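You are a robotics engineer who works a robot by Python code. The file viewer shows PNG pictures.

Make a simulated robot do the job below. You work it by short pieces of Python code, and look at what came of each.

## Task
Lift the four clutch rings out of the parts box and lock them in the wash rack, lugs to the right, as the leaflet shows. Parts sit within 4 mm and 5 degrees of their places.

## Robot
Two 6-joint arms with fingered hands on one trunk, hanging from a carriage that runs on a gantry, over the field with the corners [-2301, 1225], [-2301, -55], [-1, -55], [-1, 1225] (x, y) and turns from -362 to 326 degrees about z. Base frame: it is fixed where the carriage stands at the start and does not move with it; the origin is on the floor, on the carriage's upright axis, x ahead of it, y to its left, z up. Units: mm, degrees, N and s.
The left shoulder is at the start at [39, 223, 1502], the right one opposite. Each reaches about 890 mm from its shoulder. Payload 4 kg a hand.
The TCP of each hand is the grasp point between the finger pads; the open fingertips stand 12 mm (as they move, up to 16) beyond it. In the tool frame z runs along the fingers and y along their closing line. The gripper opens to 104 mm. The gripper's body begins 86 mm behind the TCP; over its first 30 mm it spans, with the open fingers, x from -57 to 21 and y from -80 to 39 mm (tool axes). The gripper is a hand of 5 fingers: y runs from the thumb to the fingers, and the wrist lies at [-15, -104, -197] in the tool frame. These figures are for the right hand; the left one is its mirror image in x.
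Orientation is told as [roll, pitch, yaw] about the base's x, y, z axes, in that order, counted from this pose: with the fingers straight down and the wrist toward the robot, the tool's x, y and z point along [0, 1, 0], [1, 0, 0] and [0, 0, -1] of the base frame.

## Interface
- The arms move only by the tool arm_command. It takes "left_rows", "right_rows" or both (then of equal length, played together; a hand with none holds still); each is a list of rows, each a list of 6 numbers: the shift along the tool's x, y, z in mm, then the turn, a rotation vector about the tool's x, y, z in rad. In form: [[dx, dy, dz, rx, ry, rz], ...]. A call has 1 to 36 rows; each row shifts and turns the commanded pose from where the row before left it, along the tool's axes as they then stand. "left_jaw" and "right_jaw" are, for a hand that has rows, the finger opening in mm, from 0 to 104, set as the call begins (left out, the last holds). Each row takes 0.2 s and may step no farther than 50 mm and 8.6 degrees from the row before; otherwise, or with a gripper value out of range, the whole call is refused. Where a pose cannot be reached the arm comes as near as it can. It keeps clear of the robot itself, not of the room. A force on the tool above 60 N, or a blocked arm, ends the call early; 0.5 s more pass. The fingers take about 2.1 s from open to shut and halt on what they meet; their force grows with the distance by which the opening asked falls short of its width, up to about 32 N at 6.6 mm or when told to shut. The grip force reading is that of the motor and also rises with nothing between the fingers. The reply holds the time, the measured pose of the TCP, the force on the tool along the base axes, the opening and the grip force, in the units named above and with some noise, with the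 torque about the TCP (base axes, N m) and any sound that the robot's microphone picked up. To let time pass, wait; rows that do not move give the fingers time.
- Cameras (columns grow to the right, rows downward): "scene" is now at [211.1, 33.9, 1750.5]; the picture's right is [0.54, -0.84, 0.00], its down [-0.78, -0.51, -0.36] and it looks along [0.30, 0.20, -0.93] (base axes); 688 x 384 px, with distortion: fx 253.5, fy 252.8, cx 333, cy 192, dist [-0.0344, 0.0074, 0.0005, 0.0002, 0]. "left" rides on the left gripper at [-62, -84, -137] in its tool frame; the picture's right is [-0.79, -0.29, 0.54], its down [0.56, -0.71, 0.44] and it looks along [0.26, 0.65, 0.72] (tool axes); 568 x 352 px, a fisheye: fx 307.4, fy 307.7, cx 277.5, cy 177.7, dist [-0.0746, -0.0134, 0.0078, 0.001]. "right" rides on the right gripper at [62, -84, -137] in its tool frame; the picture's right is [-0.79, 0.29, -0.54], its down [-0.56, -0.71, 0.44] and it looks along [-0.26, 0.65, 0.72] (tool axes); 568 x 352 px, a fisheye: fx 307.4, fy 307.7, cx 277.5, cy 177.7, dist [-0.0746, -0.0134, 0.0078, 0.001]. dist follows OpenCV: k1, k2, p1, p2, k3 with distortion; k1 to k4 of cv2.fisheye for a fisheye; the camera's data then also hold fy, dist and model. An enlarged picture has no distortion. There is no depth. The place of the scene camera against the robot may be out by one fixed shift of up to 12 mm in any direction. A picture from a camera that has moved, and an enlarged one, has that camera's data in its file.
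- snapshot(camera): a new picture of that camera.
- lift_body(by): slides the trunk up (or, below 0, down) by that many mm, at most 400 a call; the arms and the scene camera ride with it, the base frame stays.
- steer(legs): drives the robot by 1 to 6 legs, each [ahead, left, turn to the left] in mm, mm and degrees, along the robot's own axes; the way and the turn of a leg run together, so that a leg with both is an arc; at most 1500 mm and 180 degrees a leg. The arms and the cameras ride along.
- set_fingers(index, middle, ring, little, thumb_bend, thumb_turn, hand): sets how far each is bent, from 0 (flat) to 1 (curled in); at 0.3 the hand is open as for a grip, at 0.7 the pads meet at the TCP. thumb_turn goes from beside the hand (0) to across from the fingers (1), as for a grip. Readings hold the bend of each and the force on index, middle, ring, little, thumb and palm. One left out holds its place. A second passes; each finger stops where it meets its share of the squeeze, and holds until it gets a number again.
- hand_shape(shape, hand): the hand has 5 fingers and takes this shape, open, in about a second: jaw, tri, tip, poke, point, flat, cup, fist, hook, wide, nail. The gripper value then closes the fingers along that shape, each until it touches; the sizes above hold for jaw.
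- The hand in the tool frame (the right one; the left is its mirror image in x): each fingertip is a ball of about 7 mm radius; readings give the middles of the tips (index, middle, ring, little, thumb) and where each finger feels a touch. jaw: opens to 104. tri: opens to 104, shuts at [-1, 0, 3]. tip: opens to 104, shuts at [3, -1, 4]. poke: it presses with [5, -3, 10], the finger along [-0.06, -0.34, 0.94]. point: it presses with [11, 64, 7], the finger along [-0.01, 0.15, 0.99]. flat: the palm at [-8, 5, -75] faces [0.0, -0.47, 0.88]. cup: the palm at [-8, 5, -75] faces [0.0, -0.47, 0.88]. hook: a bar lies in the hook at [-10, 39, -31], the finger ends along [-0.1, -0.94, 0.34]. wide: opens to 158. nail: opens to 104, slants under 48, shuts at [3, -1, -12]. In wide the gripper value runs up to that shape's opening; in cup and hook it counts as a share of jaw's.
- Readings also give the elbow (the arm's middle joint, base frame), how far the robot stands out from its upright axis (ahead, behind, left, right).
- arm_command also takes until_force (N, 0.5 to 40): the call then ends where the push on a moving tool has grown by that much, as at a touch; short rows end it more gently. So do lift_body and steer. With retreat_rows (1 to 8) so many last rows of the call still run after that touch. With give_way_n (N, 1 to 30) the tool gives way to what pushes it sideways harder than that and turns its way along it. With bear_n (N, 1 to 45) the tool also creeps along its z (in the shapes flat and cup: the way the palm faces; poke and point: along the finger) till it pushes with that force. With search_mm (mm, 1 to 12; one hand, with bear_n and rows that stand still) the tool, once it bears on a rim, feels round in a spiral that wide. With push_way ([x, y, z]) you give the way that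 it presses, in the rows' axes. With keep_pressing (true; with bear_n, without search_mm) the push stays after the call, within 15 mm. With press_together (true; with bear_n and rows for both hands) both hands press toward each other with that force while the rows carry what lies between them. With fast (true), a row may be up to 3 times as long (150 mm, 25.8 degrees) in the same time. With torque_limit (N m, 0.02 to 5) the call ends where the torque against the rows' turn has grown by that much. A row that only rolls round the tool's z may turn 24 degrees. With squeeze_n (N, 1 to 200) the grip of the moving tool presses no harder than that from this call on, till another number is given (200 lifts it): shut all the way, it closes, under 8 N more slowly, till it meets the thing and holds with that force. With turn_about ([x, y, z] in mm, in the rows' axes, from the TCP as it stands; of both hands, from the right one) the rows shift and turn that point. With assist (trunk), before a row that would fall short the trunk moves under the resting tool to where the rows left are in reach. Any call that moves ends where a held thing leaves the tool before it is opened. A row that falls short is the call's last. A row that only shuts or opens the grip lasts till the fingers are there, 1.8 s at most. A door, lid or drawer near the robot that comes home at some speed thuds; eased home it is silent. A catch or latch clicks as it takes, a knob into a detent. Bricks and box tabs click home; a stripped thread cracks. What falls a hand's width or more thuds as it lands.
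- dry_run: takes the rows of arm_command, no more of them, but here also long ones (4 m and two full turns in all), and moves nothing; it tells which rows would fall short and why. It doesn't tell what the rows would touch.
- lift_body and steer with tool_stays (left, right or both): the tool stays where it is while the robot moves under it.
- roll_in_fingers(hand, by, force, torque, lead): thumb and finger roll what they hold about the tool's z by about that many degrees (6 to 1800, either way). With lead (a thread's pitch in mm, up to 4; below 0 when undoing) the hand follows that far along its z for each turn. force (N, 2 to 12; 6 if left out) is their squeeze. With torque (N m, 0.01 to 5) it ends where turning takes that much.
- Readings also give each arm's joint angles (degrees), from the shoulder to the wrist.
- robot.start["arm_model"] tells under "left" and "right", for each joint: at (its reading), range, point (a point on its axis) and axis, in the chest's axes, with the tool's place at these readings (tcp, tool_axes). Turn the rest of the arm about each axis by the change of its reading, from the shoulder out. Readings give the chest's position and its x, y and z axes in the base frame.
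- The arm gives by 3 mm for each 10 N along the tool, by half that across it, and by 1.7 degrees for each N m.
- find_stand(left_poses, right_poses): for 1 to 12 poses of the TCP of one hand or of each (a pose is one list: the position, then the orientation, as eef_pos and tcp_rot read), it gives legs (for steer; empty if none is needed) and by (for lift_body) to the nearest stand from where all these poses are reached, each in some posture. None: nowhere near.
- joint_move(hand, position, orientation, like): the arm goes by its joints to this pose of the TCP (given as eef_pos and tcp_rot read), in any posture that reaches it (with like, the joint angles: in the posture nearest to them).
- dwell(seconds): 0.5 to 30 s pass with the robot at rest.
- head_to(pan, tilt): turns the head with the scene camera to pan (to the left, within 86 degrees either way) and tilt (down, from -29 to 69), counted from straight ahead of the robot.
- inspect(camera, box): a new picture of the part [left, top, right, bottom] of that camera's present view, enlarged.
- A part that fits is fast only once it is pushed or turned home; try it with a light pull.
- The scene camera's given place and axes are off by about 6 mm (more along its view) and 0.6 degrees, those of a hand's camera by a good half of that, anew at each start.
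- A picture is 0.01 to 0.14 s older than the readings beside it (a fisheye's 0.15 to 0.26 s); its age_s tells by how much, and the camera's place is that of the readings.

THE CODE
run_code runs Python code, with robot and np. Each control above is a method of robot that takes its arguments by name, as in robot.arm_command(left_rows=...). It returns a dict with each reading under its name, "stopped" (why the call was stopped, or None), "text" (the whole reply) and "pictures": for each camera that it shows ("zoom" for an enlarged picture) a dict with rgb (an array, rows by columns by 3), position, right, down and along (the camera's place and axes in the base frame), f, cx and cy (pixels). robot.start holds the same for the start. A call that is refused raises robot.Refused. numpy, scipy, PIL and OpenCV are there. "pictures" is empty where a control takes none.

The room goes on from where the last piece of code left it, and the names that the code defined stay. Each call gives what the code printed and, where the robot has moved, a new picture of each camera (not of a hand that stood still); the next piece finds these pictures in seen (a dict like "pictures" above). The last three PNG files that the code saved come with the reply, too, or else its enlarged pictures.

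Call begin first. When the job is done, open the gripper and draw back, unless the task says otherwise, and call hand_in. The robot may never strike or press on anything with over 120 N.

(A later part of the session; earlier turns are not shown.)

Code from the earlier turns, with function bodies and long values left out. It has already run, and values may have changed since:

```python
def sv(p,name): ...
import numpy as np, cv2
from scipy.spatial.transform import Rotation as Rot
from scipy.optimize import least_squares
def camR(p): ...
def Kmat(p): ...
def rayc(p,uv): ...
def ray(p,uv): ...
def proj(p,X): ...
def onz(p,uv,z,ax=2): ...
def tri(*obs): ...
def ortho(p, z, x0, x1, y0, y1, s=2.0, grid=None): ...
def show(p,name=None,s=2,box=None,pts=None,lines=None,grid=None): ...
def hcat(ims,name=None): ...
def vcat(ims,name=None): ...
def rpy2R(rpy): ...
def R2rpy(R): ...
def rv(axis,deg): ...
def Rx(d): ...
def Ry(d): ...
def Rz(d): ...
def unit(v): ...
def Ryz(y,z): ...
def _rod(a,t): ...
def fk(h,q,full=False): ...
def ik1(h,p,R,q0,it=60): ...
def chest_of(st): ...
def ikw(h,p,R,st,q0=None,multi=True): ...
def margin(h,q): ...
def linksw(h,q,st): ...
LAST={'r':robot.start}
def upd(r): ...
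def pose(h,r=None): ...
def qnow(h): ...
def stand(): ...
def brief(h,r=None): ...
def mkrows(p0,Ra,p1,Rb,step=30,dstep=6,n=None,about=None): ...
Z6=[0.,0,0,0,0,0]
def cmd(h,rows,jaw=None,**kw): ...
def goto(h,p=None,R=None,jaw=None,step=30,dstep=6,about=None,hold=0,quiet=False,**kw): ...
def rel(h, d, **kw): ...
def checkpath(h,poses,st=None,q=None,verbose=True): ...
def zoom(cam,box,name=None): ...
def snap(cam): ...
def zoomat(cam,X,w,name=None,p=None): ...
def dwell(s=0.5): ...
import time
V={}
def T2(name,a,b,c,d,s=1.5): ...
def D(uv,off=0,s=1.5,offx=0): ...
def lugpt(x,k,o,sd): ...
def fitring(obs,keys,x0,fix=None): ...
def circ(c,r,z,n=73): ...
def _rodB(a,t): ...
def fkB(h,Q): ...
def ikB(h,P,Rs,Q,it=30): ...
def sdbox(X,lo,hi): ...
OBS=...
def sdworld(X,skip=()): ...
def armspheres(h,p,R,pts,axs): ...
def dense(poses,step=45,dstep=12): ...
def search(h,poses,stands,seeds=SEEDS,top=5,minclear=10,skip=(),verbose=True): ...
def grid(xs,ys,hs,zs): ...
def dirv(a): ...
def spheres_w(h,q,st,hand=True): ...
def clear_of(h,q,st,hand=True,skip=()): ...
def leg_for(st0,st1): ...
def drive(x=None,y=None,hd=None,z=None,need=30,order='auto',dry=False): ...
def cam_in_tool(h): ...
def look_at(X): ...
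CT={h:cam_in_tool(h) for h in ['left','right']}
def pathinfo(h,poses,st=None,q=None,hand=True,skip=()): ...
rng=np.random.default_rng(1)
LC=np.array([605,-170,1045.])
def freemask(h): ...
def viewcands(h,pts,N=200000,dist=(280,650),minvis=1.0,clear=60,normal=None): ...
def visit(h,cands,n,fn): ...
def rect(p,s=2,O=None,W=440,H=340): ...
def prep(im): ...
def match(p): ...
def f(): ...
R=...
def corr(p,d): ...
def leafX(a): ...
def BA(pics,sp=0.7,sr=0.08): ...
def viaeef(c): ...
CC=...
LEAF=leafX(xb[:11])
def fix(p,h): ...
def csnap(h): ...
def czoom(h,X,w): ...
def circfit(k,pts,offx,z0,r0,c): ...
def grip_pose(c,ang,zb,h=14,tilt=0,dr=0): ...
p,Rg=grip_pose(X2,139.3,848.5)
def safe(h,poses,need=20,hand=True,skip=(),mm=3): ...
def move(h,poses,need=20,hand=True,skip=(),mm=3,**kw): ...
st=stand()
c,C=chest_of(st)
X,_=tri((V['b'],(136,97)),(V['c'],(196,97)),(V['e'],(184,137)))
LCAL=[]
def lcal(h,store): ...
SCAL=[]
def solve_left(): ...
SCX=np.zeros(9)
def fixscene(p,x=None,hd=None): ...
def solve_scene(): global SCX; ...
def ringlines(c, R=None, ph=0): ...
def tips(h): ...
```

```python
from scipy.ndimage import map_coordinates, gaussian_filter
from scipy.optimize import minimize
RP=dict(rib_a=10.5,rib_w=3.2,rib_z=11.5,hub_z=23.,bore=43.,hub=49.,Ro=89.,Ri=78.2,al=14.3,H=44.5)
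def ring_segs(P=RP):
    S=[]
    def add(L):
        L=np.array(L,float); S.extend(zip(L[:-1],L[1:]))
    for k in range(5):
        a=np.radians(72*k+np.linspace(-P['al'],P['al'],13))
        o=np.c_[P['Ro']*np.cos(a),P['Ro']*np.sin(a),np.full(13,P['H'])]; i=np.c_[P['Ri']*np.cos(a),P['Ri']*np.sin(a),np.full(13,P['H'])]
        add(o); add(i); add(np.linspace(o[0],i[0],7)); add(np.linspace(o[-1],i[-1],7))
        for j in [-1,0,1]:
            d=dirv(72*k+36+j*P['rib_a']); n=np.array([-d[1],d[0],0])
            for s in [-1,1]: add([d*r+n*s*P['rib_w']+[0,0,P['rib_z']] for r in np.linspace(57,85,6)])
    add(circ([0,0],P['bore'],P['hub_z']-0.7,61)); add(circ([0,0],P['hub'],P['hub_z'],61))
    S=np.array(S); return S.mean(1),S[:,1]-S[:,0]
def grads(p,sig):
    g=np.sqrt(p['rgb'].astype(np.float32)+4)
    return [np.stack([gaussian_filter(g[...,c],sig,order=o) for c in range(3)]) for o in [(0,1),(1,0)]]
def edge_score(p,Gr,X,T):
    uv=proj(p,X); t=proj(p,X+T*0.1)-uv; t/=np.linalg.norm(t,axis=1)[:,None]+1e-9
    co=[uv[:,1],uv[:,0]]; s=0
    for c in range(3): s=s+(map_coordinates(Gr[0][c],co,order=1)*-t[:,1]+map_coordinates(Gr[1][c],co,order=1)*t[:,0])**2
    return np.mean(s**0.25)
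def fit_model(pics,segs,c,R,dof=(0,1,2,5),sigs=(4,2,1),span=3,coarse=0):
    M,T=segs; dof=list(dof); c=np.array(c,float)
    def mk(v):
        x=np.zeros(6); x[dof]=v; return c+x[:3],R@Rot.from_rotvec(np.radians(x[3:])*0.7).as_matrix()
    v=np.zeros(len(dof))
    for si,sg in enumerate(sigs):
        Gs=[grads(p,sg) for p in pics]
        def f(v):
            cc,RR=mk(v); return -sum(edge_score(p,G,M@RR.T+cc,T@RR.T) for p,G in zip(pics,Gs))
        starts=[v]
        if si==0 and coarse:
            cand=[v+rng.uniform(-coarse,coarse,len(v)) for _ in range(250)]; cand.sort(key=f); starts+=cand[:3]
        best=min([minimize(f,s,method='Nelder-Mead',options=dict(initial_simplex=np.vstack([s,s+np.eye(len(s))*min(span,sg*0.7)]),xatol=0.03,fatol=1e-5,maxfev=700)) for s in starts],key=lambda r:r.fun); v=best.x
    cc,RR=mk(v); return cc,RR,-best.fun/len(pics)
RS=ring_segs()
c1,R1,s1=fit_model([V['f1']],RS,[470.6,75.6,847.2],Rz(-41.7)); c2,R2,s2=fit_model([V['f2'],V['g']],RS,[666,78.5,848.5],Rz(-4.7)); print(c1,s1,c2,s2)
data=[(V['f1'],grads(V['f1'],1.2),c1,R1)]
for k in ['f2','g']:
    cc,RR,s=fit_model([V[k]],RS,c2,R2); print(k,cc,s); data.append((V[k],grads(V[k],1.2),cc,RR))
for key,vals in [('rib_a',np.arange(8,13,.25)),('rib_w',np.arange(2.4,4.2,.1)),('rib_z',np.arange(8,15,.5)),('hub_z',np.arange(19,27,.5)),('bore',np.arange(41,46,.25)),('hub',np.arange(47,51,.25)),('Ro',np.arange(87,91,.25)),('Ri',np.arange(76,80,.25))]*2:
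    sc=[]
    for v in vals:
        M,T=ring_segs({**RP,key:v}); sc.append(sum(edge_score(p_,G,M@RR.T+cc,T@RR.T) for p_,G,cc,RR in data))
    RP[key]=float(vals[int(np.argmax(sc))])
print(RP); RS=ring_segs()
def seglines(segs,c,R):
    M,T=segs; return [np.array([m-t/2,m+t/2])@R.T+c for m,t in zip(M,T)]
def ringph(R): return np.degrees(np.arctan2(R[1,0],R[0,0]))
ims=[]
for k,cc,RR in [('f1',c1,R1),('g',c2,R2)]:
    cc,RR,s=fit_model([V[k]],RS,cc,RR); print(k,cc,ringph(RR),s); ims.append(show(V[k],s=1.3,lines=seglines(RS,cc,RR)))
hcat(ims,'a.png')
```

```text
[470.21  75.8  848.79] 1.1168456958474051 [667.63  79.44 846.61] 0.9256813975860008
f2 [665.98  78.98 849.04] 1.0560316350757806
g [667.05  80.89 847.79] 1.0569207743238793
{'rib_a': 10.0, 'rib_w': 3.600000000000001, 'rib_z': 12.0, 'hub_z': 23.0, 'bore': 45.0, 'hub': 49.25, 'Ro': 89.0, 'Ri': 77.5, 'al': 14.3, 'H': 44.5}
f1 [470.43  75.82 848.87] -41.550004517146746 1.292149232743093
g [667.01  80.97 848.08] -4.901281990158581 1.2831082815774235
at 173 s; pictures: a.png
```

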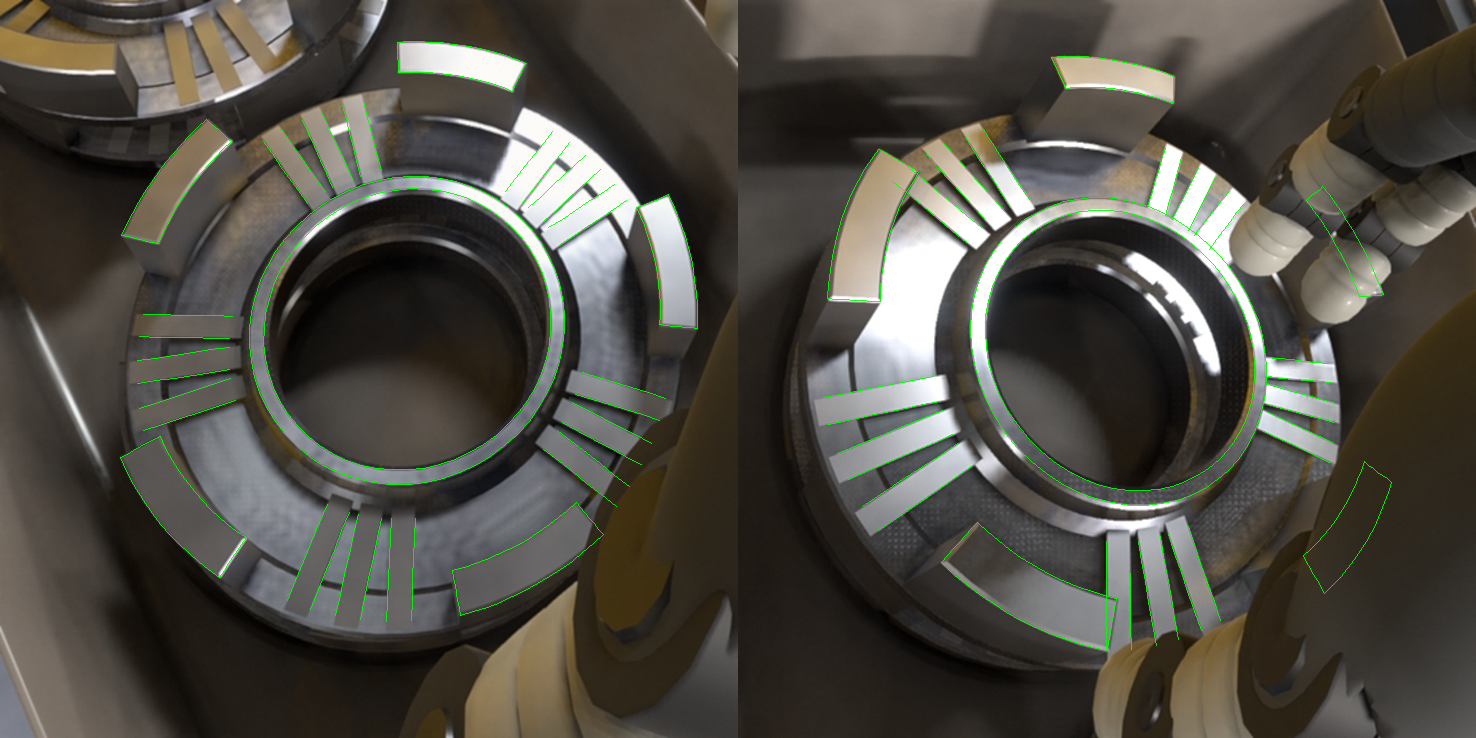

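```python
cg,Rr=cc,RR
ang=ringph(Rr)+144
p,Rg=grip_pose(cg,ang,848.3,h=14,dr=0.5)
goto('right',p+[0,0,45],Rg,quiet=True)
goto('right',p+[0,0,0],Rg,step=8,until_force=6)
F0=np.array(dwell(1)['right_contact_force']); print(F0)
cmd('right',[Z6]*8,jaw=0); brief('right'); print(LAST['r']['right_fingertips'])
for k in range(3):
    cmd('right',[[0,0,-3,0,0,0]]); dwell(0.6); brief('right')
V['i']=czoom('right',cg+[0,0,15],300)
show(V['i'],'a.png',s=1.5,lines=seglines(RS,cg,Rr),pts=tips('right'))
print(LAST['r']['text'])
```

```text
right t=176 stop: None pos [616.2 125.2 863. ] rot [ -0.3   0.  -41. ] F [-0.9 -0.1 -0.4] M [0.01 0.03 0.01] gap 71.2 grip 0.1 ff [0.1 0.1 0.1 0.1 0.  0.1] q [ 22.7  18.1   0.   45.2 -14.4 -44.1  56. ]
   > right joints allow a turn about the tool's z of: [40.0, -70.0]
[ 0.2  0.7 -0.7]
right t=181 stop: None pos [616.2 125.7 863.3] rot [ -0.2   0.3 -41. ] F [-0.8  1.6  0.8] M [ 0.09  0.07 -0.07] gap 36.9 grip 32.0 ff [15.4 14.9  0.1  0.1 32.7  0. ] q [ 22.8  18.2   0.   45.3 -14.1 -44.3  55.9]
   > right joints allow a turn about the tool's z of: [30.0, -60.0]
[[7.7, 29.2, 4.1], [-9.9, 30.1, 4.5], [-26.4, -3.8, -65.3], [-42.9, -7.7, -70.5], [-0.2, -25.0, 2.8]]
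right t=182 stop: None pos [615.1 124.6 864.9] rot [ -0.2   0.3 -41. ] F [ 2.   1.1 -7. ] M [0.09 0.05 0.01] gap 36.8 grip 31.7 ff [15.3 15.3  0.   0.1 30.2  0.1] q [ 22.6  18.3   0.   45.7 -13.9 -44.5  55.6]
right t=183 stop: None pos [613.8 125.2 864.7] rot [ -0.4   0.4 -41.1] F [  0.6  -1.3 -12.5] M [ 0.11  0.1  -0.04] gap 36.5 grip 31.9 ff [15.9 15.1  0.   0.1 28.8  0. ] q [ 22.4  18.3   0.   46.3 -13.6 -45.   55.5]
right t=184 stop: None pos [614.1 126.2 868.7] rot [ -0.2   0.5 -41. ] F [  0.9  -1.2 -12.8] M [ 0.22  0.19 -0.04] gap 36.5 grip 31.8 ff [16.5 15.2  0.   0.1 29.2  0. ] q [ 22.2  18.4   0.   47.3 -13.1 -45.9  55.1]
clock: 184.3
left_eef_pos: [374.9, 886.9, 1120.2]
left_tcp_rot: [0.1, -9.9, -39.7]
left_contact_force: [-0.4, 0.4, -0.6]
left_mean force: [-0.3, -0.13, -0.07]
left_moment: [0.01, -0.04, -0.01]
left_finger_gap: 103.7
left_grip_force: 0.2
left_shape: jaw
left_bend: [0.3, 0.3, 0.3, 0.3, 0.3, 0.98]
left_finger forces: [0.0, 0.0, 0.0, 0.0, 0.0, 0.0]
left_fingertips: [[-11.2, 58.6, 3.3], [9.8, 59.0, 3.5], [30.4, 58.9, 0.3], [55.3, 55.1, -18.1], [-0.1, -58.6, 2.4]]
left_joint angles: [-0.1, 36.3, 0.0, 129.2, 61.3, -76.8, -21.2]
left_elbow: [-19.4, 983.1, 1176.0]
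right_eef_pos: [614.1, 126.2, 868.7]
right_tcp_rot: [-0.2, 0.5, -41.0]
right_contact_force: [0.9, -1.2, -12.8]
right_mean force: [1.23, -1.35, -12.84]
right_moment: [0.22, 0.19, -0.04]
right_finger_gap: 36.5
right_grip_force: 31.8
right_shape: tri
right_bend: [0.52, 0.52, 1.0, 1.0, 0.57, 1.0]
right_finger forces: [16.5, 15.2, 0.0, 0.1, 29.2, 0.0]
right_fingertips: [[7.7, 29.2, 4.1], [-10.4, 30.5, 4.3], [-26.4, -3.8, -65.3], [-42.9, -7.7, -70.5], [-0.9, -24.2, 3.0]]
right_touch: [[9.4, 26.0, 3.5], [-11.0, 27.0, 3.5], -, -, [-0.8, -20.2, 3.0]]
right_joint angles: [22.2, 18.4, 0.0, 47.3, -13.1, -45.9, 55.1]
right_elbow: [235.6, 257.2, 1162.4]
trunk travel left (down, up): [-624.0, 176.0]
robot x, y, heading: [-13.7, 550.9, 10.3]
stands out: [586.0, 94.0, 504.0, 593.0]
chest position: [-10.0, 552.6, 1452.7]
chest axes: [[0.9839, 0.1787, -0.0006], [-0.1787, 0.9839, 0.0006], [0.0007, -0.0004, 1.0]]
head pan, tilt: [-56.1, 51.9]
at 184 s; pictures: scene, right, a.png
```

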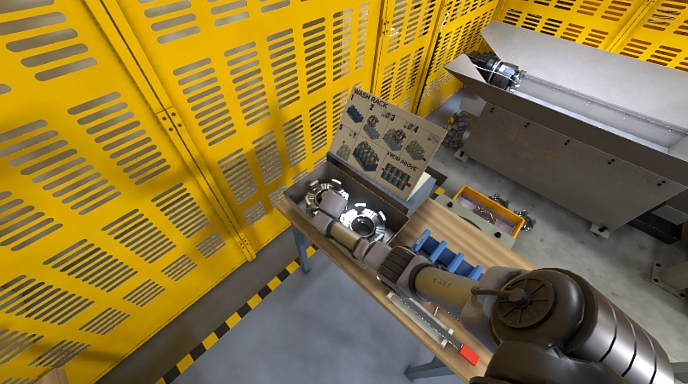

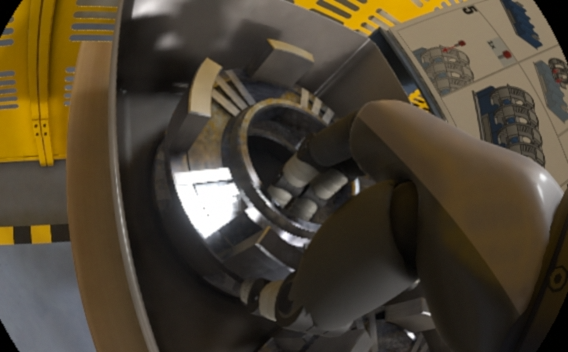

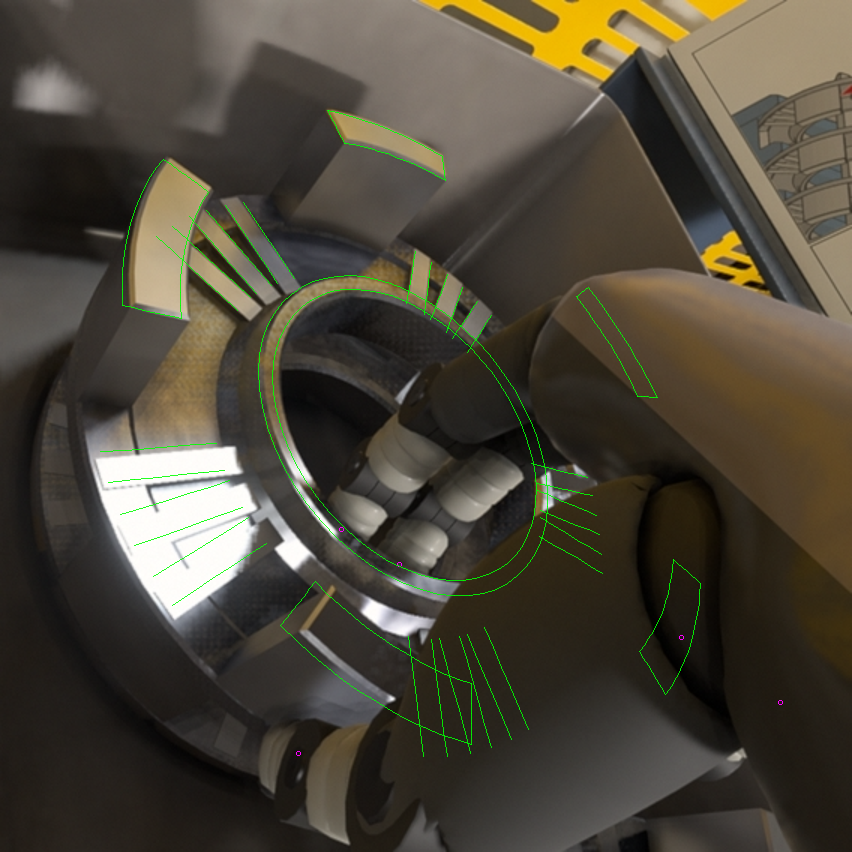

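```python
def wrench(h,s=0.6):
    r=dwell(s); t,R=pose(h); return np.array(r[h+'_mean force']),np.array(r[h+'_moment']),R
def ringfit_hand(h,c,Rr,w=300,**kw):
    z=czoom(h,c+Rr@[0,0,15],w); cc,RR,s=fit_model([z],RS,c,Rr,dof=range(6),**kw); return cc,RR,s,z
def tiltof(RR): return np.degrees(np.arccos(np.clip(RR[2,2],-1,1)))
cc,RR=cg.copy(),Rr.copy()
for k in range(7):
    F,M,R=wrench('right'); cc,RR,s,z=ringfit_hand('right',cc,RR,sigs=(3,1.5)); r=LAST['r']; t=pose('right')[0]
    print(k,'F',F,'Mtool',R.T@M,'z',t[2],'handtilt %.1f'%np.degrees(np.arcsin(R[2,1])),'ring',cc,'tilt %.1f s %.2f'%(tiltof(RR),s),r['right_finger forces'],r['right_touch'],r['right_finger_gap'])
    if k==6 or abs((R.T@M)[0])>1.2: break
    cmd('right',[[0,0,-0.3,np.radians(-1.5),0,0]])
show(z,'a.png',s=1.3,lines=seglines(RS,cc,RR),pts=tips('right'))
```

```text
0 F [  1.29  -1.16 -12.64] Mtool [0.25 0.01 0.02] z 868.7 handtilt -0.5 ring [665.5   81.6  850.04] tilt 1.1 s 0.70 [16.6, 15.0, 0.0, 0.1, 29.2, 0.0] [[9.9, 26.4, 3.4], [-11.1, 26.9, 4.7], None, None, [-1.0, -19.6, 3.2]] 36.5
1 F [  0.82  -0.08 -12.73] Mtool [ 0.25  0.01 -0.12] z 868.6 handtilt 0.8 ring [665.34  82.43 849.89] tilt 0.9 s 0.71 [15.4, 15.7, 0.1, 0.0, 29.0, 0.2] [[9.2, 25.5, 4.2], [-11.3, 25.5, 3.6], None, None, [0.4, -20.5, 3.3]] 35.9
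2 F [  0.81  -0.26 -13.22] Mtool [ 0.36  0.02 -0.08] z 868.8 handtilt 2.3 ring [664.29  81.12 850.07] tilt 1.1 s 0.69 [15.8, 16.0, 0.1, 0.1, 29.3, 0.1] [[8.7, 26.1, 4.2], [-11.2, 25.9, 4.1], None, None, [-0.2, -19.1, 3.0]] 35.8
3 F [  0.41   0.34 -13.28] Mtool [ 0.35 -0.   -0.08] z 868.9 handtilt 3.5 ring [664.94  80.62 849.19] tilt 0.6 s 0.71 [15.9, 15.7, 0.1, 0.0, 30.0, 0.0] [[9.2, 26.2, 4.2], [-11.1, 26.0, 4.0], None, None, [0.3, -20.4, 3.8]] 35.9
4 F [  0.26  -0.03 -13.36] Mtool [ 0.46 -0.   -0.  ] z 868.1 handtilt 4.7 ring [664.33  81.56 848.37] tilt 1.1 s 0.71 [16.4, 15.8, 0.1, 0.0, 30.8, 0.0] [[9.0, 26.2, 4.7], [-10.4, 25.8, 3.7], None, None, [0.3, -19.8, 3.5]] 35.5
5 F [  0.07  -0.46 -14.04] Mtool [ 0.45 -0.02 -0.  ] z 867.8 handtilt 6.5 ring [664.74  80.55 847.31] tilt 0.5 s 0.73 [16.9, 16.3, 0.0, 0.0, 31.3, 0.1] [[9.4, 25.8, 4.0], [-10.8, 25.5, 4.2], None, None, [-0.8, -21.5, 3.4]] 35.5
6 F [ -0.3    0.71 -14.25] Mtool [ 0.53 -0.02 -0.02] z 868.0 handtilt 7.8 ring [664.99  80.26 846.92] tilt 0.3 s 0.72 [16.9, 16.1, 0.0, 0.0, 31.8, 0.0] [[8.9, 25.9, 4.2], [-10.3, 25.5, 4.8], None, None, [-0.1, -20.6, 4.1]] 35.5
at 192 s; pictures: scene, right, a.png
```

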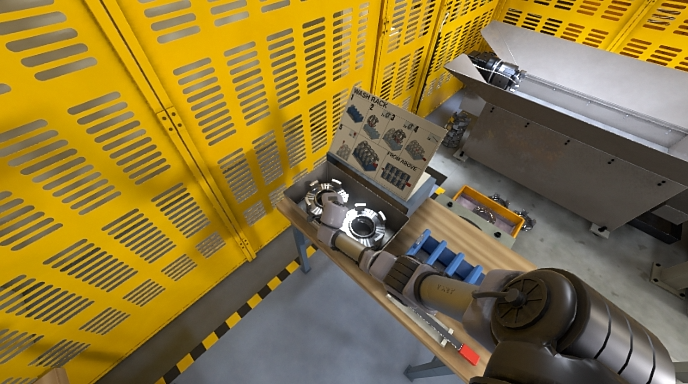

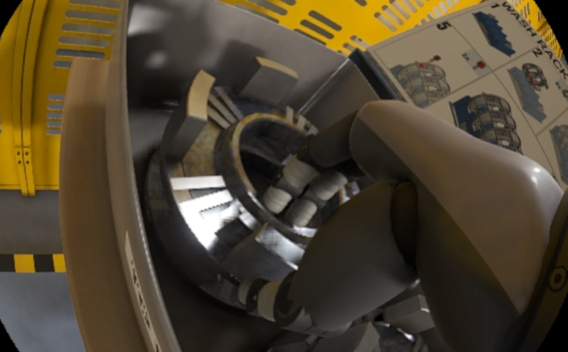

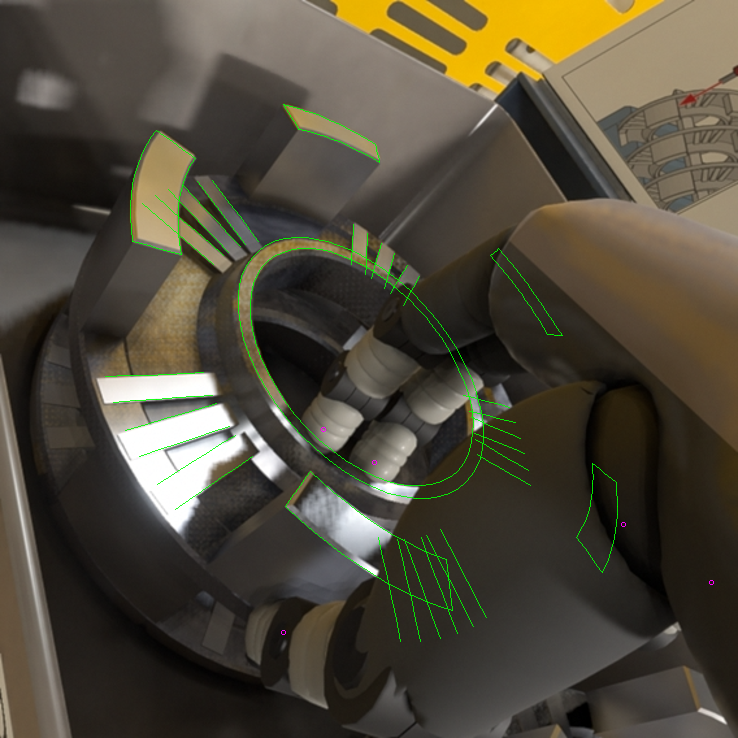

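```python
def state(h,cc,RR,tag='',s=0.6):
    F,M,R=wrench(h,s); cc,RR,sc,z=ringfit_hand(h,cc,RR,sigs=(3,1.5)); r=LAST['r']; t=pose(h)[0]; T=tips(h)
    hts=[float((RR.T@(x-cc))[2]) for x in (T[0],T[1],T[4])]
    relt=np.degrees(np.arcsin((RR.T@R)[2,1]))
    print(tag,'F',F,'Mt',R.T@M,'tcp',t,'rel %.1f'%relt,'ring',cc,'tilt %.1f s %.2f'%(tiltof(RR),sc),'tip heights',np.array(hts).round(1),np.array(r[h+'_finger forces'])[[0,1,4]],r[h+'_finger_gap'])
    return cc,RR,z
cc,RR,z=state('right',cc,RR,'hold0')
cc,RR,z=state('right',cc,RR,'hold8',8)
for k in range(5):
    cmd('right',[[0,0,-0.8,np.radians(1.6),0,0]]); cc,RR,z=state('right',cc,RR,k)
cc,RR,z=state('right',cc,RR,'hold10',10)
cc,RR,z=state('right',cc,RR,'hold20',10)
show(z,'a.png',s=1.3,lines=seglines(RS,cc,RR),pts=tips('right'))
```

```text
hold0 F [ -0.26  -0.11 -14.09] Mt [0.48 0.02 0.02] tcp [613.8 124.8 868. ] rel 8.1 ring [665.09  80.39 846.88] tilt 0.3 s 0.72 tip heights [20.8 20.5 14.6] [17.  16.  31.8] 35.5
hold8 F [ -0.64  -0.05 -14.04] Mt [0.52 0.02 0.07] tcp [613.8 124.6 868. ] rel 8.2 ring [664.92  80.31 846.82] tilt 0.4 s 0.72 tip heights [20.8 20.5 14.5] [16.7 15.9 31.4] 35.1
0 F [ -0.12   0.31 -12.76] Mt [0.28 0.   0.03] tcp [613.3 125.2 869.4] rel 7.2 ring [664.46  80.45 847.98] tilt 0.3 s 0.72 tip heights [20.6 20.3 15.3] [15.9 15.7 30.3] 34.9
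1 F [  0.46  -0.35 -11.96] Mt [ 0.13  0.03 -0.01] tcp [613.4 124.9 871.7] rel 6.7 ring [664.68  80.58 849.27] tilt 1.1 s 0.71 tip heights [20.4 20.1 15.6] [16.  16.  29.2] 34.9
2 F [  0.93  -0.52 -11.28] Mt [ 0.02  0.   -0.1 ] tcp [613.8 126.6 872.3] rel 5.7 ring [664.21  83.35 849.89] tilt 1.7 s 0.72 tip heights [19.2 18.9 14.3] [15.5 16.1 27.9] 35.3
3 F [  1.09   0.   -11.43] Mt [-0.08  0.   -0.07] tcp [615.2 124.6 874.7] rel 4.5 ring [665.21  81.68 851.31] tilt 2.1 s 0.71 tip heights [19.  19.1 15.6] [15.5 15.9 28. ] 35.1
4 F [  1.75  -1.4  -10.57] Mt [-0.09  0.02 -0.01] tcp [613.5 123.6 873.4] rel 3.2 ring [663.39  80.99 850.03] tilt 2.1 s 0.70 tip heights [18.4 18.4 16.1] [16.2 16.  27.5] 35.1
hold10 F [  0.59  -1.31 -10.74] Mt [-0.05 -0.03  0.08] tcp [613.5 123.8 873.8] rel 3.3 ring [663.14  81.02 850.28] tilt 2.2 s 0.72 tip heights [18.5 19.6 17. ] [16.1 15.6 28.8] 34.7
hold20 F [  0.27  -1.1  -10.55] Mt [-0.11 -0.    0.07] tcp [613.4 123.9 873.8] rel 3.3 ring [663.11  81.12 850.22] tilt 2.2 s 0.72 tip heights [18.6 19.7 17.1] [16.5 14.9 28.5] 34.7
at 226 s; pictures: scene, right, a.png
```

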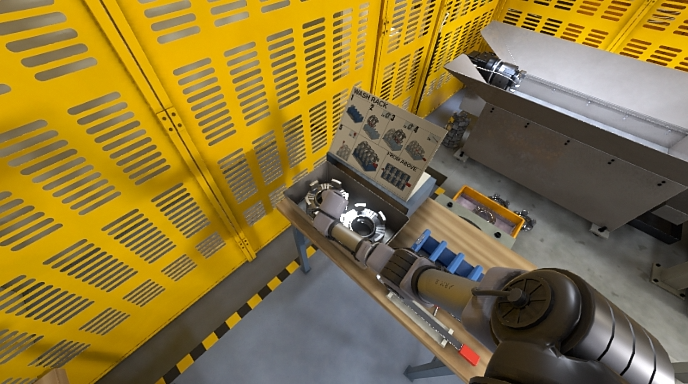

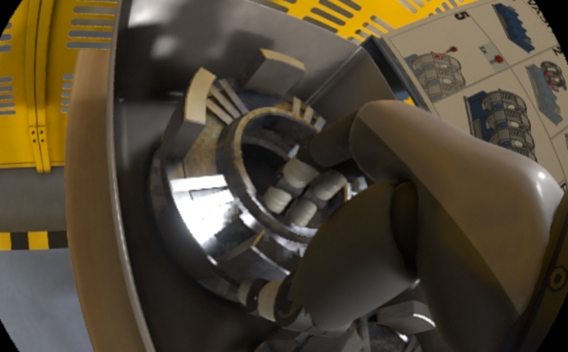

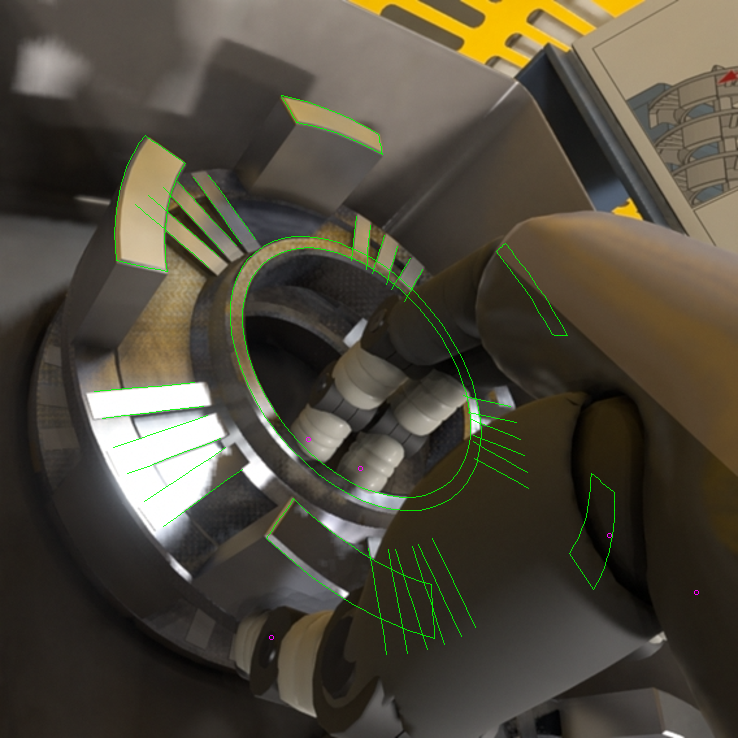

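```python
for k in range(6):
    cmd('right',[[0,0,2,0,0,0]]); F,M,R=wrench('right',0.5); print(F)
    if F[2]>-2: break
cmd('right',[Z6]*4,jaw=68)
t,R=pose('right'); goto('right',t+[0,0,70],Rg,step=15,until_force=8)
goto('right',[560,150,1130],rpy2R([0,0,-35]))
dwell(0.6)
V['j']=csnap('right'); V['j2']=czoom('right',[666,80,870],170)
cF,RF,s=fit_model([V['j2']],RS,[665,81,848.5],Rr); print(cF,ringph(RF),s)
move('right',[([400,130,1170],rpy2R([0,0,-35]))]); dwell(0.6)
V['k']=csnap('right'); V['k1']=czoom('right',[470,80,870],230)
BOX=dict(top=(348,788,-47,203,915),bot=(367,769,-28,184,803))
def boxlines():
    L=[]; 
    for k in ['top','bot']:
        x0,x1,y0,y1,z=BOX[k]; c=np.array([[x0,y0,z],[x1,y0,z],[x1,y1,z],[x0,y1,z],[x0,y0,z]],float); L+=[np.linspace(c[i],c[i+1],20) for i in range(4)]
    return L
hcat([show(V['j'],s=2.2,box=[0,0,340,352],lines=boxlines()),show(V['k'],s=2.2,box=[0,0,340,352],lines=boxlines())],'a.png')
```

```text
[ -0.1   -0.71 -10.37]
[-1.71  0.69 -9.61]
[-2.91  0.87 -8.33]
[-3.91  2.36 -4.24]
[-5.82  2.23  0.02]
right t=238 stop: None pos [614.6 123.7 938.2] rot [  0.    0.2 -41. ] F [-0.4 -0.1  0.3] M [ 0.02  0.01 -0.01] gap 70.8 grip 0.0 ff [0.  0.1 0.  0.  0.1 0. ] q [ 17.9  21.5   0.   66.6  -7.4 -60.4  51.4]
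   > right joints allow a turn about the tool's z of: [60.0, -90.0]
right t=240 stop: None pos [ 562.4  151.6 1131.6] rot [ -0.1  -0.2 -35. ] F [0.4 0.  0. ] M [-0.03  0.03 -0.01] gap 70.8 grip 0.0 ff [0.1 0.  0.  0.1 0.  0. ] q [ 11.4  34.4   0.  109.4   7.7 -94.3  48.7]
   > right joints allow a turn about the tool's z of: [50.0, -130.0]
[663.32  81.3  848.96] -3.8577503905372637 1.4876179801152067
path None
Traceback (most recent call last):
  File "code35", line 11, in <module>
    move('right',[([400,130,1170],rpy2R([0,0,-35]))]); dwell(0.6)
    ~~~~^^^^^^^^^^^^^^^^^^^^^^^^^^^^^^^^^^^^^^^^^^^^^
  File "code28", line 7, in move
    safe(h,poses,need,hand,skip,mm)
    ~~~~^^^^^^^^^^^^^^^^^^^^^^^^^^^
  File "code28", line 5, in safe
    if not inf or inf['cl']<need or inf['mm']<mm: raise RuntimeError('path not ok')
                                                  ^^^^^^^^^^^^^^^^^^^^^^^^^^^^^^^^^
RuntimeError: path not ok
at 241 s; pictures: scene, right, 360_zoom.png
```

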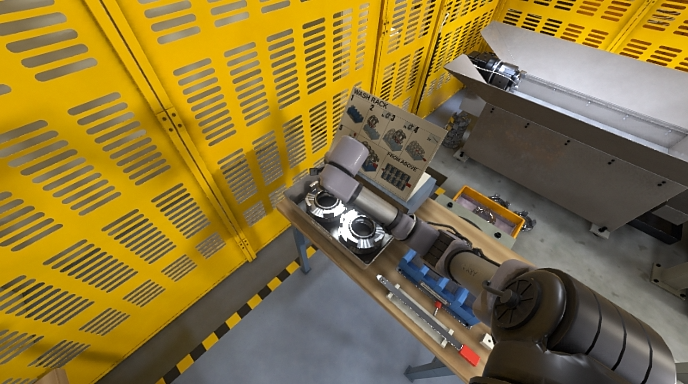

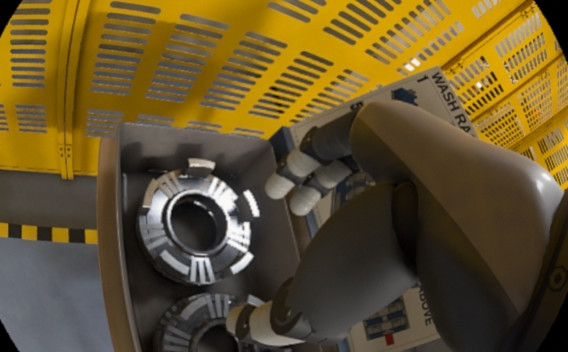

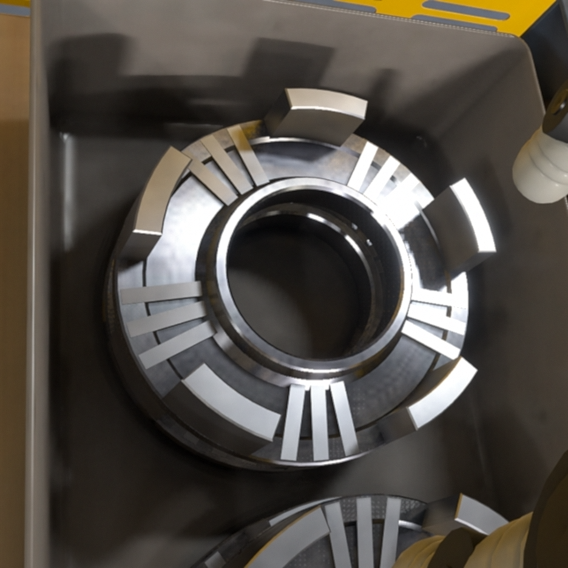

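```python
BOX=dict(top=(348,788,-47,203,915),bot=(367,769,-28,184,803))
def boxlines():
    L=[]
    for k in ['top','bot']:
        x0,x1,y0,y1,z=BOX[k]; c=np.array([[x0,y0,z],[x1,y0,z],[x1,y1,z],[x0,y1,z],[x0,y0,z]],float); L+=[np.linspace(c[i],c[i+1],20) for i in range(4)]
    return L
def boxclear(X):
    # horizontal room to the inside of the walls (points above the rim: distance to the rim)
    t=np.array(BOX['top'],float); b=np.array(BOX['bot'],float); f=np.clip((X[:,2]-b[4])/(t[4]-b[4]),0,1)[:,None]; e=b+(t-b)*f
    d=np.minimum(np.minimum(X[:,0]-e[:,0],e[:,1]-X[:,0]),np.minimum(X[:,1]-e[:,2],e[:,3]-X[:,1]))-3
    up=X[:,2]-t[4]; return np.where(up>0,np.hypot(up,np.where(d>0,d,np.maximum(-d-6,0))),d)
def ring_pts():
    P=[]
    for z in [0,4,8,11.5]: P.append(circ([0,0],89,z,721))
    for r in [87,85,82,78,70,60,50]: P.append(circ([0,0],r,0,361))
    for k in range(5):
        a=np.radians(72*k+np.linspace(-14.3,14.3,30))
        for z in np.linspace(12,44.5,12): P.append(np.c_[89*np.cos(a),89*np.sin(a),np.full(30,z)])
    return np.vstack(P)
RPTS=ring_pts()
def ring_height(X,c,ph):
    d=X[:,:2]-c[:2]; r=np.hypot(*d.T); a=(np.degrees(np.arctan2(d[:,1],d[:,0]))-ph+36)%72-36
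    h=np.where((r>44)&(r<89),11.5,0); h=np.where((r>44)&(r<49.3),23,h); return c[2]+np.where((r>77.5)&(r<89)&(np.abs(a)<14.3),44.5,h)
def ringR(ang,th):
    # ring axes: x toward the gripped lug, z toward the lugs
    return Rz(ang)@Ry(-th)
def rest(edge_xy,ang,th,lower=None,floor=804):
    RR=ringR(ang,th); c=np.r_[edge_xy,0]+RR@[89,0,0]; X=RPTS@RR.T+c
    hgt=ring_height(X,*lower) if lower else np.full(len(X),floor); k=np.argmax(hgt-X[:,2]); dz=(hgt-X[:,2])[k]
    return c+[0,0,dz],RR,X[k]+[0,0,dz],boxclear(X+[0,0,dz]).min()
def tool_from_ring(c,RR,h=14,tilt=0,dr=0):
    Rt=Ryz([-1,0,0],[0,0,-1])@Rx(-tilt); return c+RR@[66.5+dr,0,h],RR@Rt
cN=np.array([470.4,75.8,848.7])
for ang in [30.45,-41.55]:
    u=dirv(ang)[:2]; print(ang)
    for th in [1,15,30,45,60,75,90]:
        out=[]
        for sh in [3,8,14,20,28,36,44]:
            c,RR,ct,bc=rest(cN[:2]-u*(89-sh),ang,th,(np.r_[cN[:2],804.2],-41.55)); out.append('%d:z%.0f/b%.0f'%(sh,(c-RR@[89,0,0])[2],bc))
        print(th,out)
hcat([show(V['j'],s=2.2,box=[0,0,340,352],lines=boxlines()),show(V['fR'],s=2.2,box=[0,0,340,352],lines=boxlines()),show(V['hR'],s=1.2,lines=boxlines())],'a.png')
```

```text
30.45
1 ['3:z849/b21', '8:z849/b20', '14:z848/b17', '20:z847/b14', '28:z848/b10', '36:z848/b6', '44:z848/b2']
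15 ['3:z847/b19', '8:z847/b23', '14:z846/b24', '20:z832/b19', '28:z831/b15', '36:z833/b11', '44:z835/b7']
30 ['3:z846/b8', '8:z846/b13', '14:z845/b17', '20:z836/b21', '28:z822/b25', '36:z824/b21', '44:z827/b18']
45 ['3:z844/b-3', '8:z845/b2', '14:z845/b7', '20:z838/b11', '28:z830/b16', '36:z822/b22', '44:z827/b28']
60 ['3:z841/b-14', '8:z844/b-9', '14:z845/b-4', '20:z840/b1', '28:z836/b7', '36:z831/b13', '44:z827/b19']
75 ['3:z835/b-26', '8:z843/b-20', '14:z844/b-15', '20:z842/b-10', '28:z840/b-3', '36:z837/b3', '44:z835/b10']
90 ['3:z816/b-39', '8:z843/b-30', '14:z843/b-25', '20:z844/b-20', '28:z844/b-13', '36:z842/b-6', '44:z842/b1']
-41.55
1 ['3:z849/b18', '8:z849/b15', '14:z848/b11', '20:z847/b7', '28:z848/b1', '36:z848/b-4', '44:z848/b-9']
15 ['3:z847/b20', '8:z847/b24', '14:z846/b19', '20:z832/b13', '28:z831/b8', '36:z833/b3', '44:z835/b-2']
30 ['3:z846/b10', '8:z846/b14', '14:z845/b18', '20:z836/b21', '28:z822/b21', '36:z824/b16', '44:z827/b12']
45 ['3:z844/b0', '8:z845/b4', '14:z845/b8', '20:z838/b12', '28:z830/b16', '36:z822/b21', '44:z827/b28']
60 ['3:z841/b-11', '8:z844/b-7', '14:z845/b-2', '20:z840/b1', '28:z836/b7', '36:z831/b12', '44:z827/b17']
75 ['3:z835/b-23', '8:z843/b-18', '14:z844/b-13', '20:z842/b-9', '28:z840/b-3', '36:z837/b2', '44:z835/b8']
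90 ['3:z816/b-38', '8:z843/b-27', '14:z843/b-22', '20:z844/b-18', '28:z844/b-12', '36:z842/b-6', '44:z842/b0']
at 241 s; pictures: none, as the robot has not moved
```

```python
def pivot_path(c,ang,shifts,lower=None,ths=None,h=14,tilt=5,floor=804):
    u=dirv(ang)[:2]; out=[]
    for th in (ths if ths is not None else np.arange(0,91,15)):
        sh=np.interp(th,*shifts); cc,RR,ct,bc=rest(np.array(c[:2])-u*(89-sh),ang,max(th,0.01),lower,floor); out.append(tool_from_ring(cc,RR,h,tilt))
    return out
SH=([0,5,30,45,60,75,90],[0,6,10,22,35,46,52])
G=grid([-3,-100,-200],[0,100,200,300,400,500,600,700],np.arange(-120,61,15),[1250,1350,1450,1550])
t0=time.time(); RES={}
for ang in [30.45,-41.55,-113.55]:
    P=pivot_path(cN,ang,SH,(np.r_[cN[:2],804.2],-41.55))
    poses=[(P[0][0]+[0,0,100],P[0][1])]+P+[(P[-1][0]+[0,0,130],P[-1][1])]
    for h in ['right','left']:
        print(ang,h); RES[ang,h]=search(h,poses,G,top=4,minclear=5)
print(time.time()-t0)
hcat([show(V['j'],s=2.2,box=[0,0,340,352],lines=boxlines()),show(V['fR'],s=2.2,box=[0,0,340,352],lines=boxlines())],'b.png')
```

```text
30.45 right
  none
30.45 left
  n 3
   [  -3.  300.  -75. 1450.] mm 3 sv 54 cl 29 [-18.  63.   0.  94. 106. -65. -87.] [  11.  -15.    0.   98.  -67. -112.  -96.]
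   [  -3.  400.  -75. 1450.] mm 3 sv 53 cl 29 [  6.  44.   0.  83.  85. -84. -82.] [  26.  -15.    0.   76.  -63. -112.  -87.]
   [  -3.  200.  -90. 1550.] mm 0 sv 33 cl 29 [ -51.   65.    0.   75.  146.  -49. -131.] [ -20.    2.    0.  114.  -43. -115.  -71.]
-41.55 right
  n 1
   [-100.  100.   45. 1450.] mm 7 sv 0 cl 30 [  15.   44.    0.   68.   83. -101. -105.] [   6.  -16.    0.  105.  -65.  -98. -110.]
-41.55 left
  none
-113.55 right
  none
-113.55 left
  n 4
   [-100.    0.  -45. 1550.] mm 21 sv 28 cl 5 [  5.   1.   0.  72. -38. -94. 114.] [-25.  73.   0.  78. 132. -66.  73.]
   [-100.  200.  -45. 1450.] mm 9 sv 24 cl 8 [  30.  -14.    0.   52.  -49. -104.  118.] [ -0.  59.   0. 103. 101. -71. 117.]
   [  -3.  100.  -45. 1550.] mm 7 sv 37 cl 12 [  6. -16.   0.  68. -53. -96. 121.] [-37.  76.   0. 107. 125. -40.  90.]
   [-200.  200.  -60. 1450.] mm 8 sv 8 cl 8 [  31.    9.    0.   53.  -29. -106.  118.] [-28.  89.   0.  75. 153. -58.  81.]
16.28119134902954
at 241 s; pictures: b.png
```

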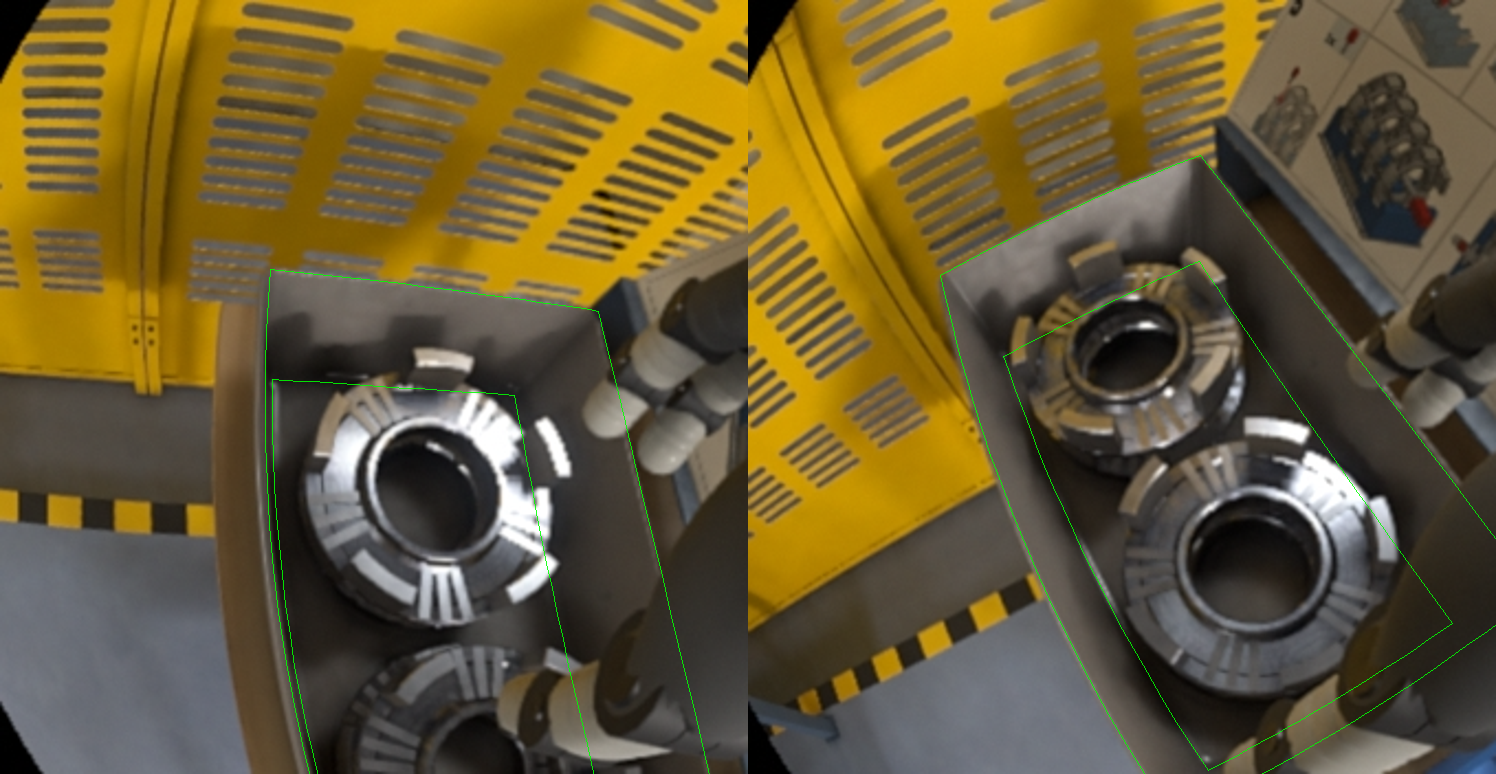

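```python
def handpts(h,gap=46):
    sg=1 if h=='right' else -1; d=(gap-46)/2
    S=[([0,-31-d,3],8),([0,-42-d*.6,-18],9.5),([0,-44-d*.4,-35],10),([0,-46-d*.3,-53],11.5),([0,-42,-75],18),([0,-45,-92],20),([-25,-52,-100],22),([-10,-62,-112],22),([-15,-72,-132],33),([62,-84,-137],22),([35,-80,-137],18),([-15,-90,-165],42),
       ([9,30+d,4],8),([-10,30+d,4],8),([9,43+d*.6,-37],10),([-10,43+d*.6,-37],10),([10,30,-82],12),([-45,22,-82],12),([-45,22,-45],10),([-26,28,-37],9)]
    return np.array([np.array(s[0])*[sg,1,1] for s in S],float),np.array([s[1] for s in S])
def handbox(h,p,R,gap=46):
    S,r=handpts(h,gap); X=S@R.T+p; return min((boxclear(X)-r).min(),(sdworld(X,skip=('box','table','rack'))-r).min())
cF=np.array([663.3,81.3,848.7])
for name,c,angs in [('near top',cN,[30.45,-41.55,-113.55,174.45,102.45]),('far top',cF,[-3.9,-75.9,-147.9,68.1])]:
    for ang in angs:
        print(name,ang,[(tl,round(handbox('left',*tool_from_ring(c,ringR(ang,0),14,tl),56)),round(handbox('right',*tool_from_ring(c,ringR(ang,0),14,tl),56))) for tl in [0,8,15]])
for c in [(480,78),(520,100),(570,78)]:
    print('bottom',c,[(ang,round(handbox('left',*tool_from_ring(np.r_[c,804],ringR(ang,0),15,5),56))) for ang in [0,-30,-45,-60,-90,-120,-135,-150,180]])
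G=grid([-3,-80,-160,-240],np.arange(-50,701,75),np.arange(-120,61,15),[1300,1400,1500,1600])
t0=time.time()
for c,ang,low in [(cN,-113.55,-41.55),(cF,-75.9,-5),(cF,-3.9,-5)]:
    P=pivot_path(c,ang,SH,(np.r_[c[:2],804.2],low),tilt=10)
    poses=[(P[0][0]+[0,0,100],P[0][1])]+P+[(P[-1][0]+[0,0,130],P[-1][1])]
    for h in ['right','left']:
        print(c,ang,h); RES[ang,h]=search(h,poses,G,top=3,minclear=0)
print(time.time()-t0)
```

```text
near top 30.45 [(0, 52, 42), (8, 48, 31), (15, 38, 21)]
near top -41.55 [(0, 31, 31), (8, 20, 26), (15, 10, 12)]
near top -113.55 [(0, 2, 2), (8, -4, -4), (15, -10, -12)]
near top 174.45 [(0, -7, -7), (8, -14, -14), (15, -20, -20)]
near top 102.45 [(0, 0, 0), (8, -6, -6), (15, -13, -13)]
far top -3.9 [(0, -5, -5), (8, -12, -12), (15, -18, -18)]
far top -75.9 [(0, 2, 2), (8, -5, -5), (15, -14, -11)]
far top -147.9 [(0, 51, 41), (8, 46, 30), (15, 33, 20)]
far top 68.1 [(0, 0, 0), (8, -6, -6), (15, -12, -12)]
bottom (480, 78) [(0, 47), (-30, 12), (-45, -8), (-60, -23), (-90, -27), (-120, -9), (-135, -1), (-150, -16), (180, -20)]
bottom (520, 100) [(0, 28), (-30, 30), (-45, 7), (-60, -3), (-90, -10), (-120, 3), (-135, 12), (-150, 10), (180, 2)]
bottom (570, 78) [(0, 33), (-30, 12), (-45, -8), (-60, -23), (-90, -27), (-120, -9), (-135, 7), (-150, 12), (180, 36)]
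[470.4  75.8 848.7] -113.55 right
  none
[470.4  75.8 848.7] -113.55 left
  none
[663.3  81.3 848.7] -75.9 right
  none
[663.3  81.3 848.7] -75.9 left
  none
[663.3  81.3 848.7] -3.9 right
  none
[663.3  81.3 848.7] -3.9 left
  none
9.777860879898071
at 241 s; pictures: none, as the robot has not moved
```

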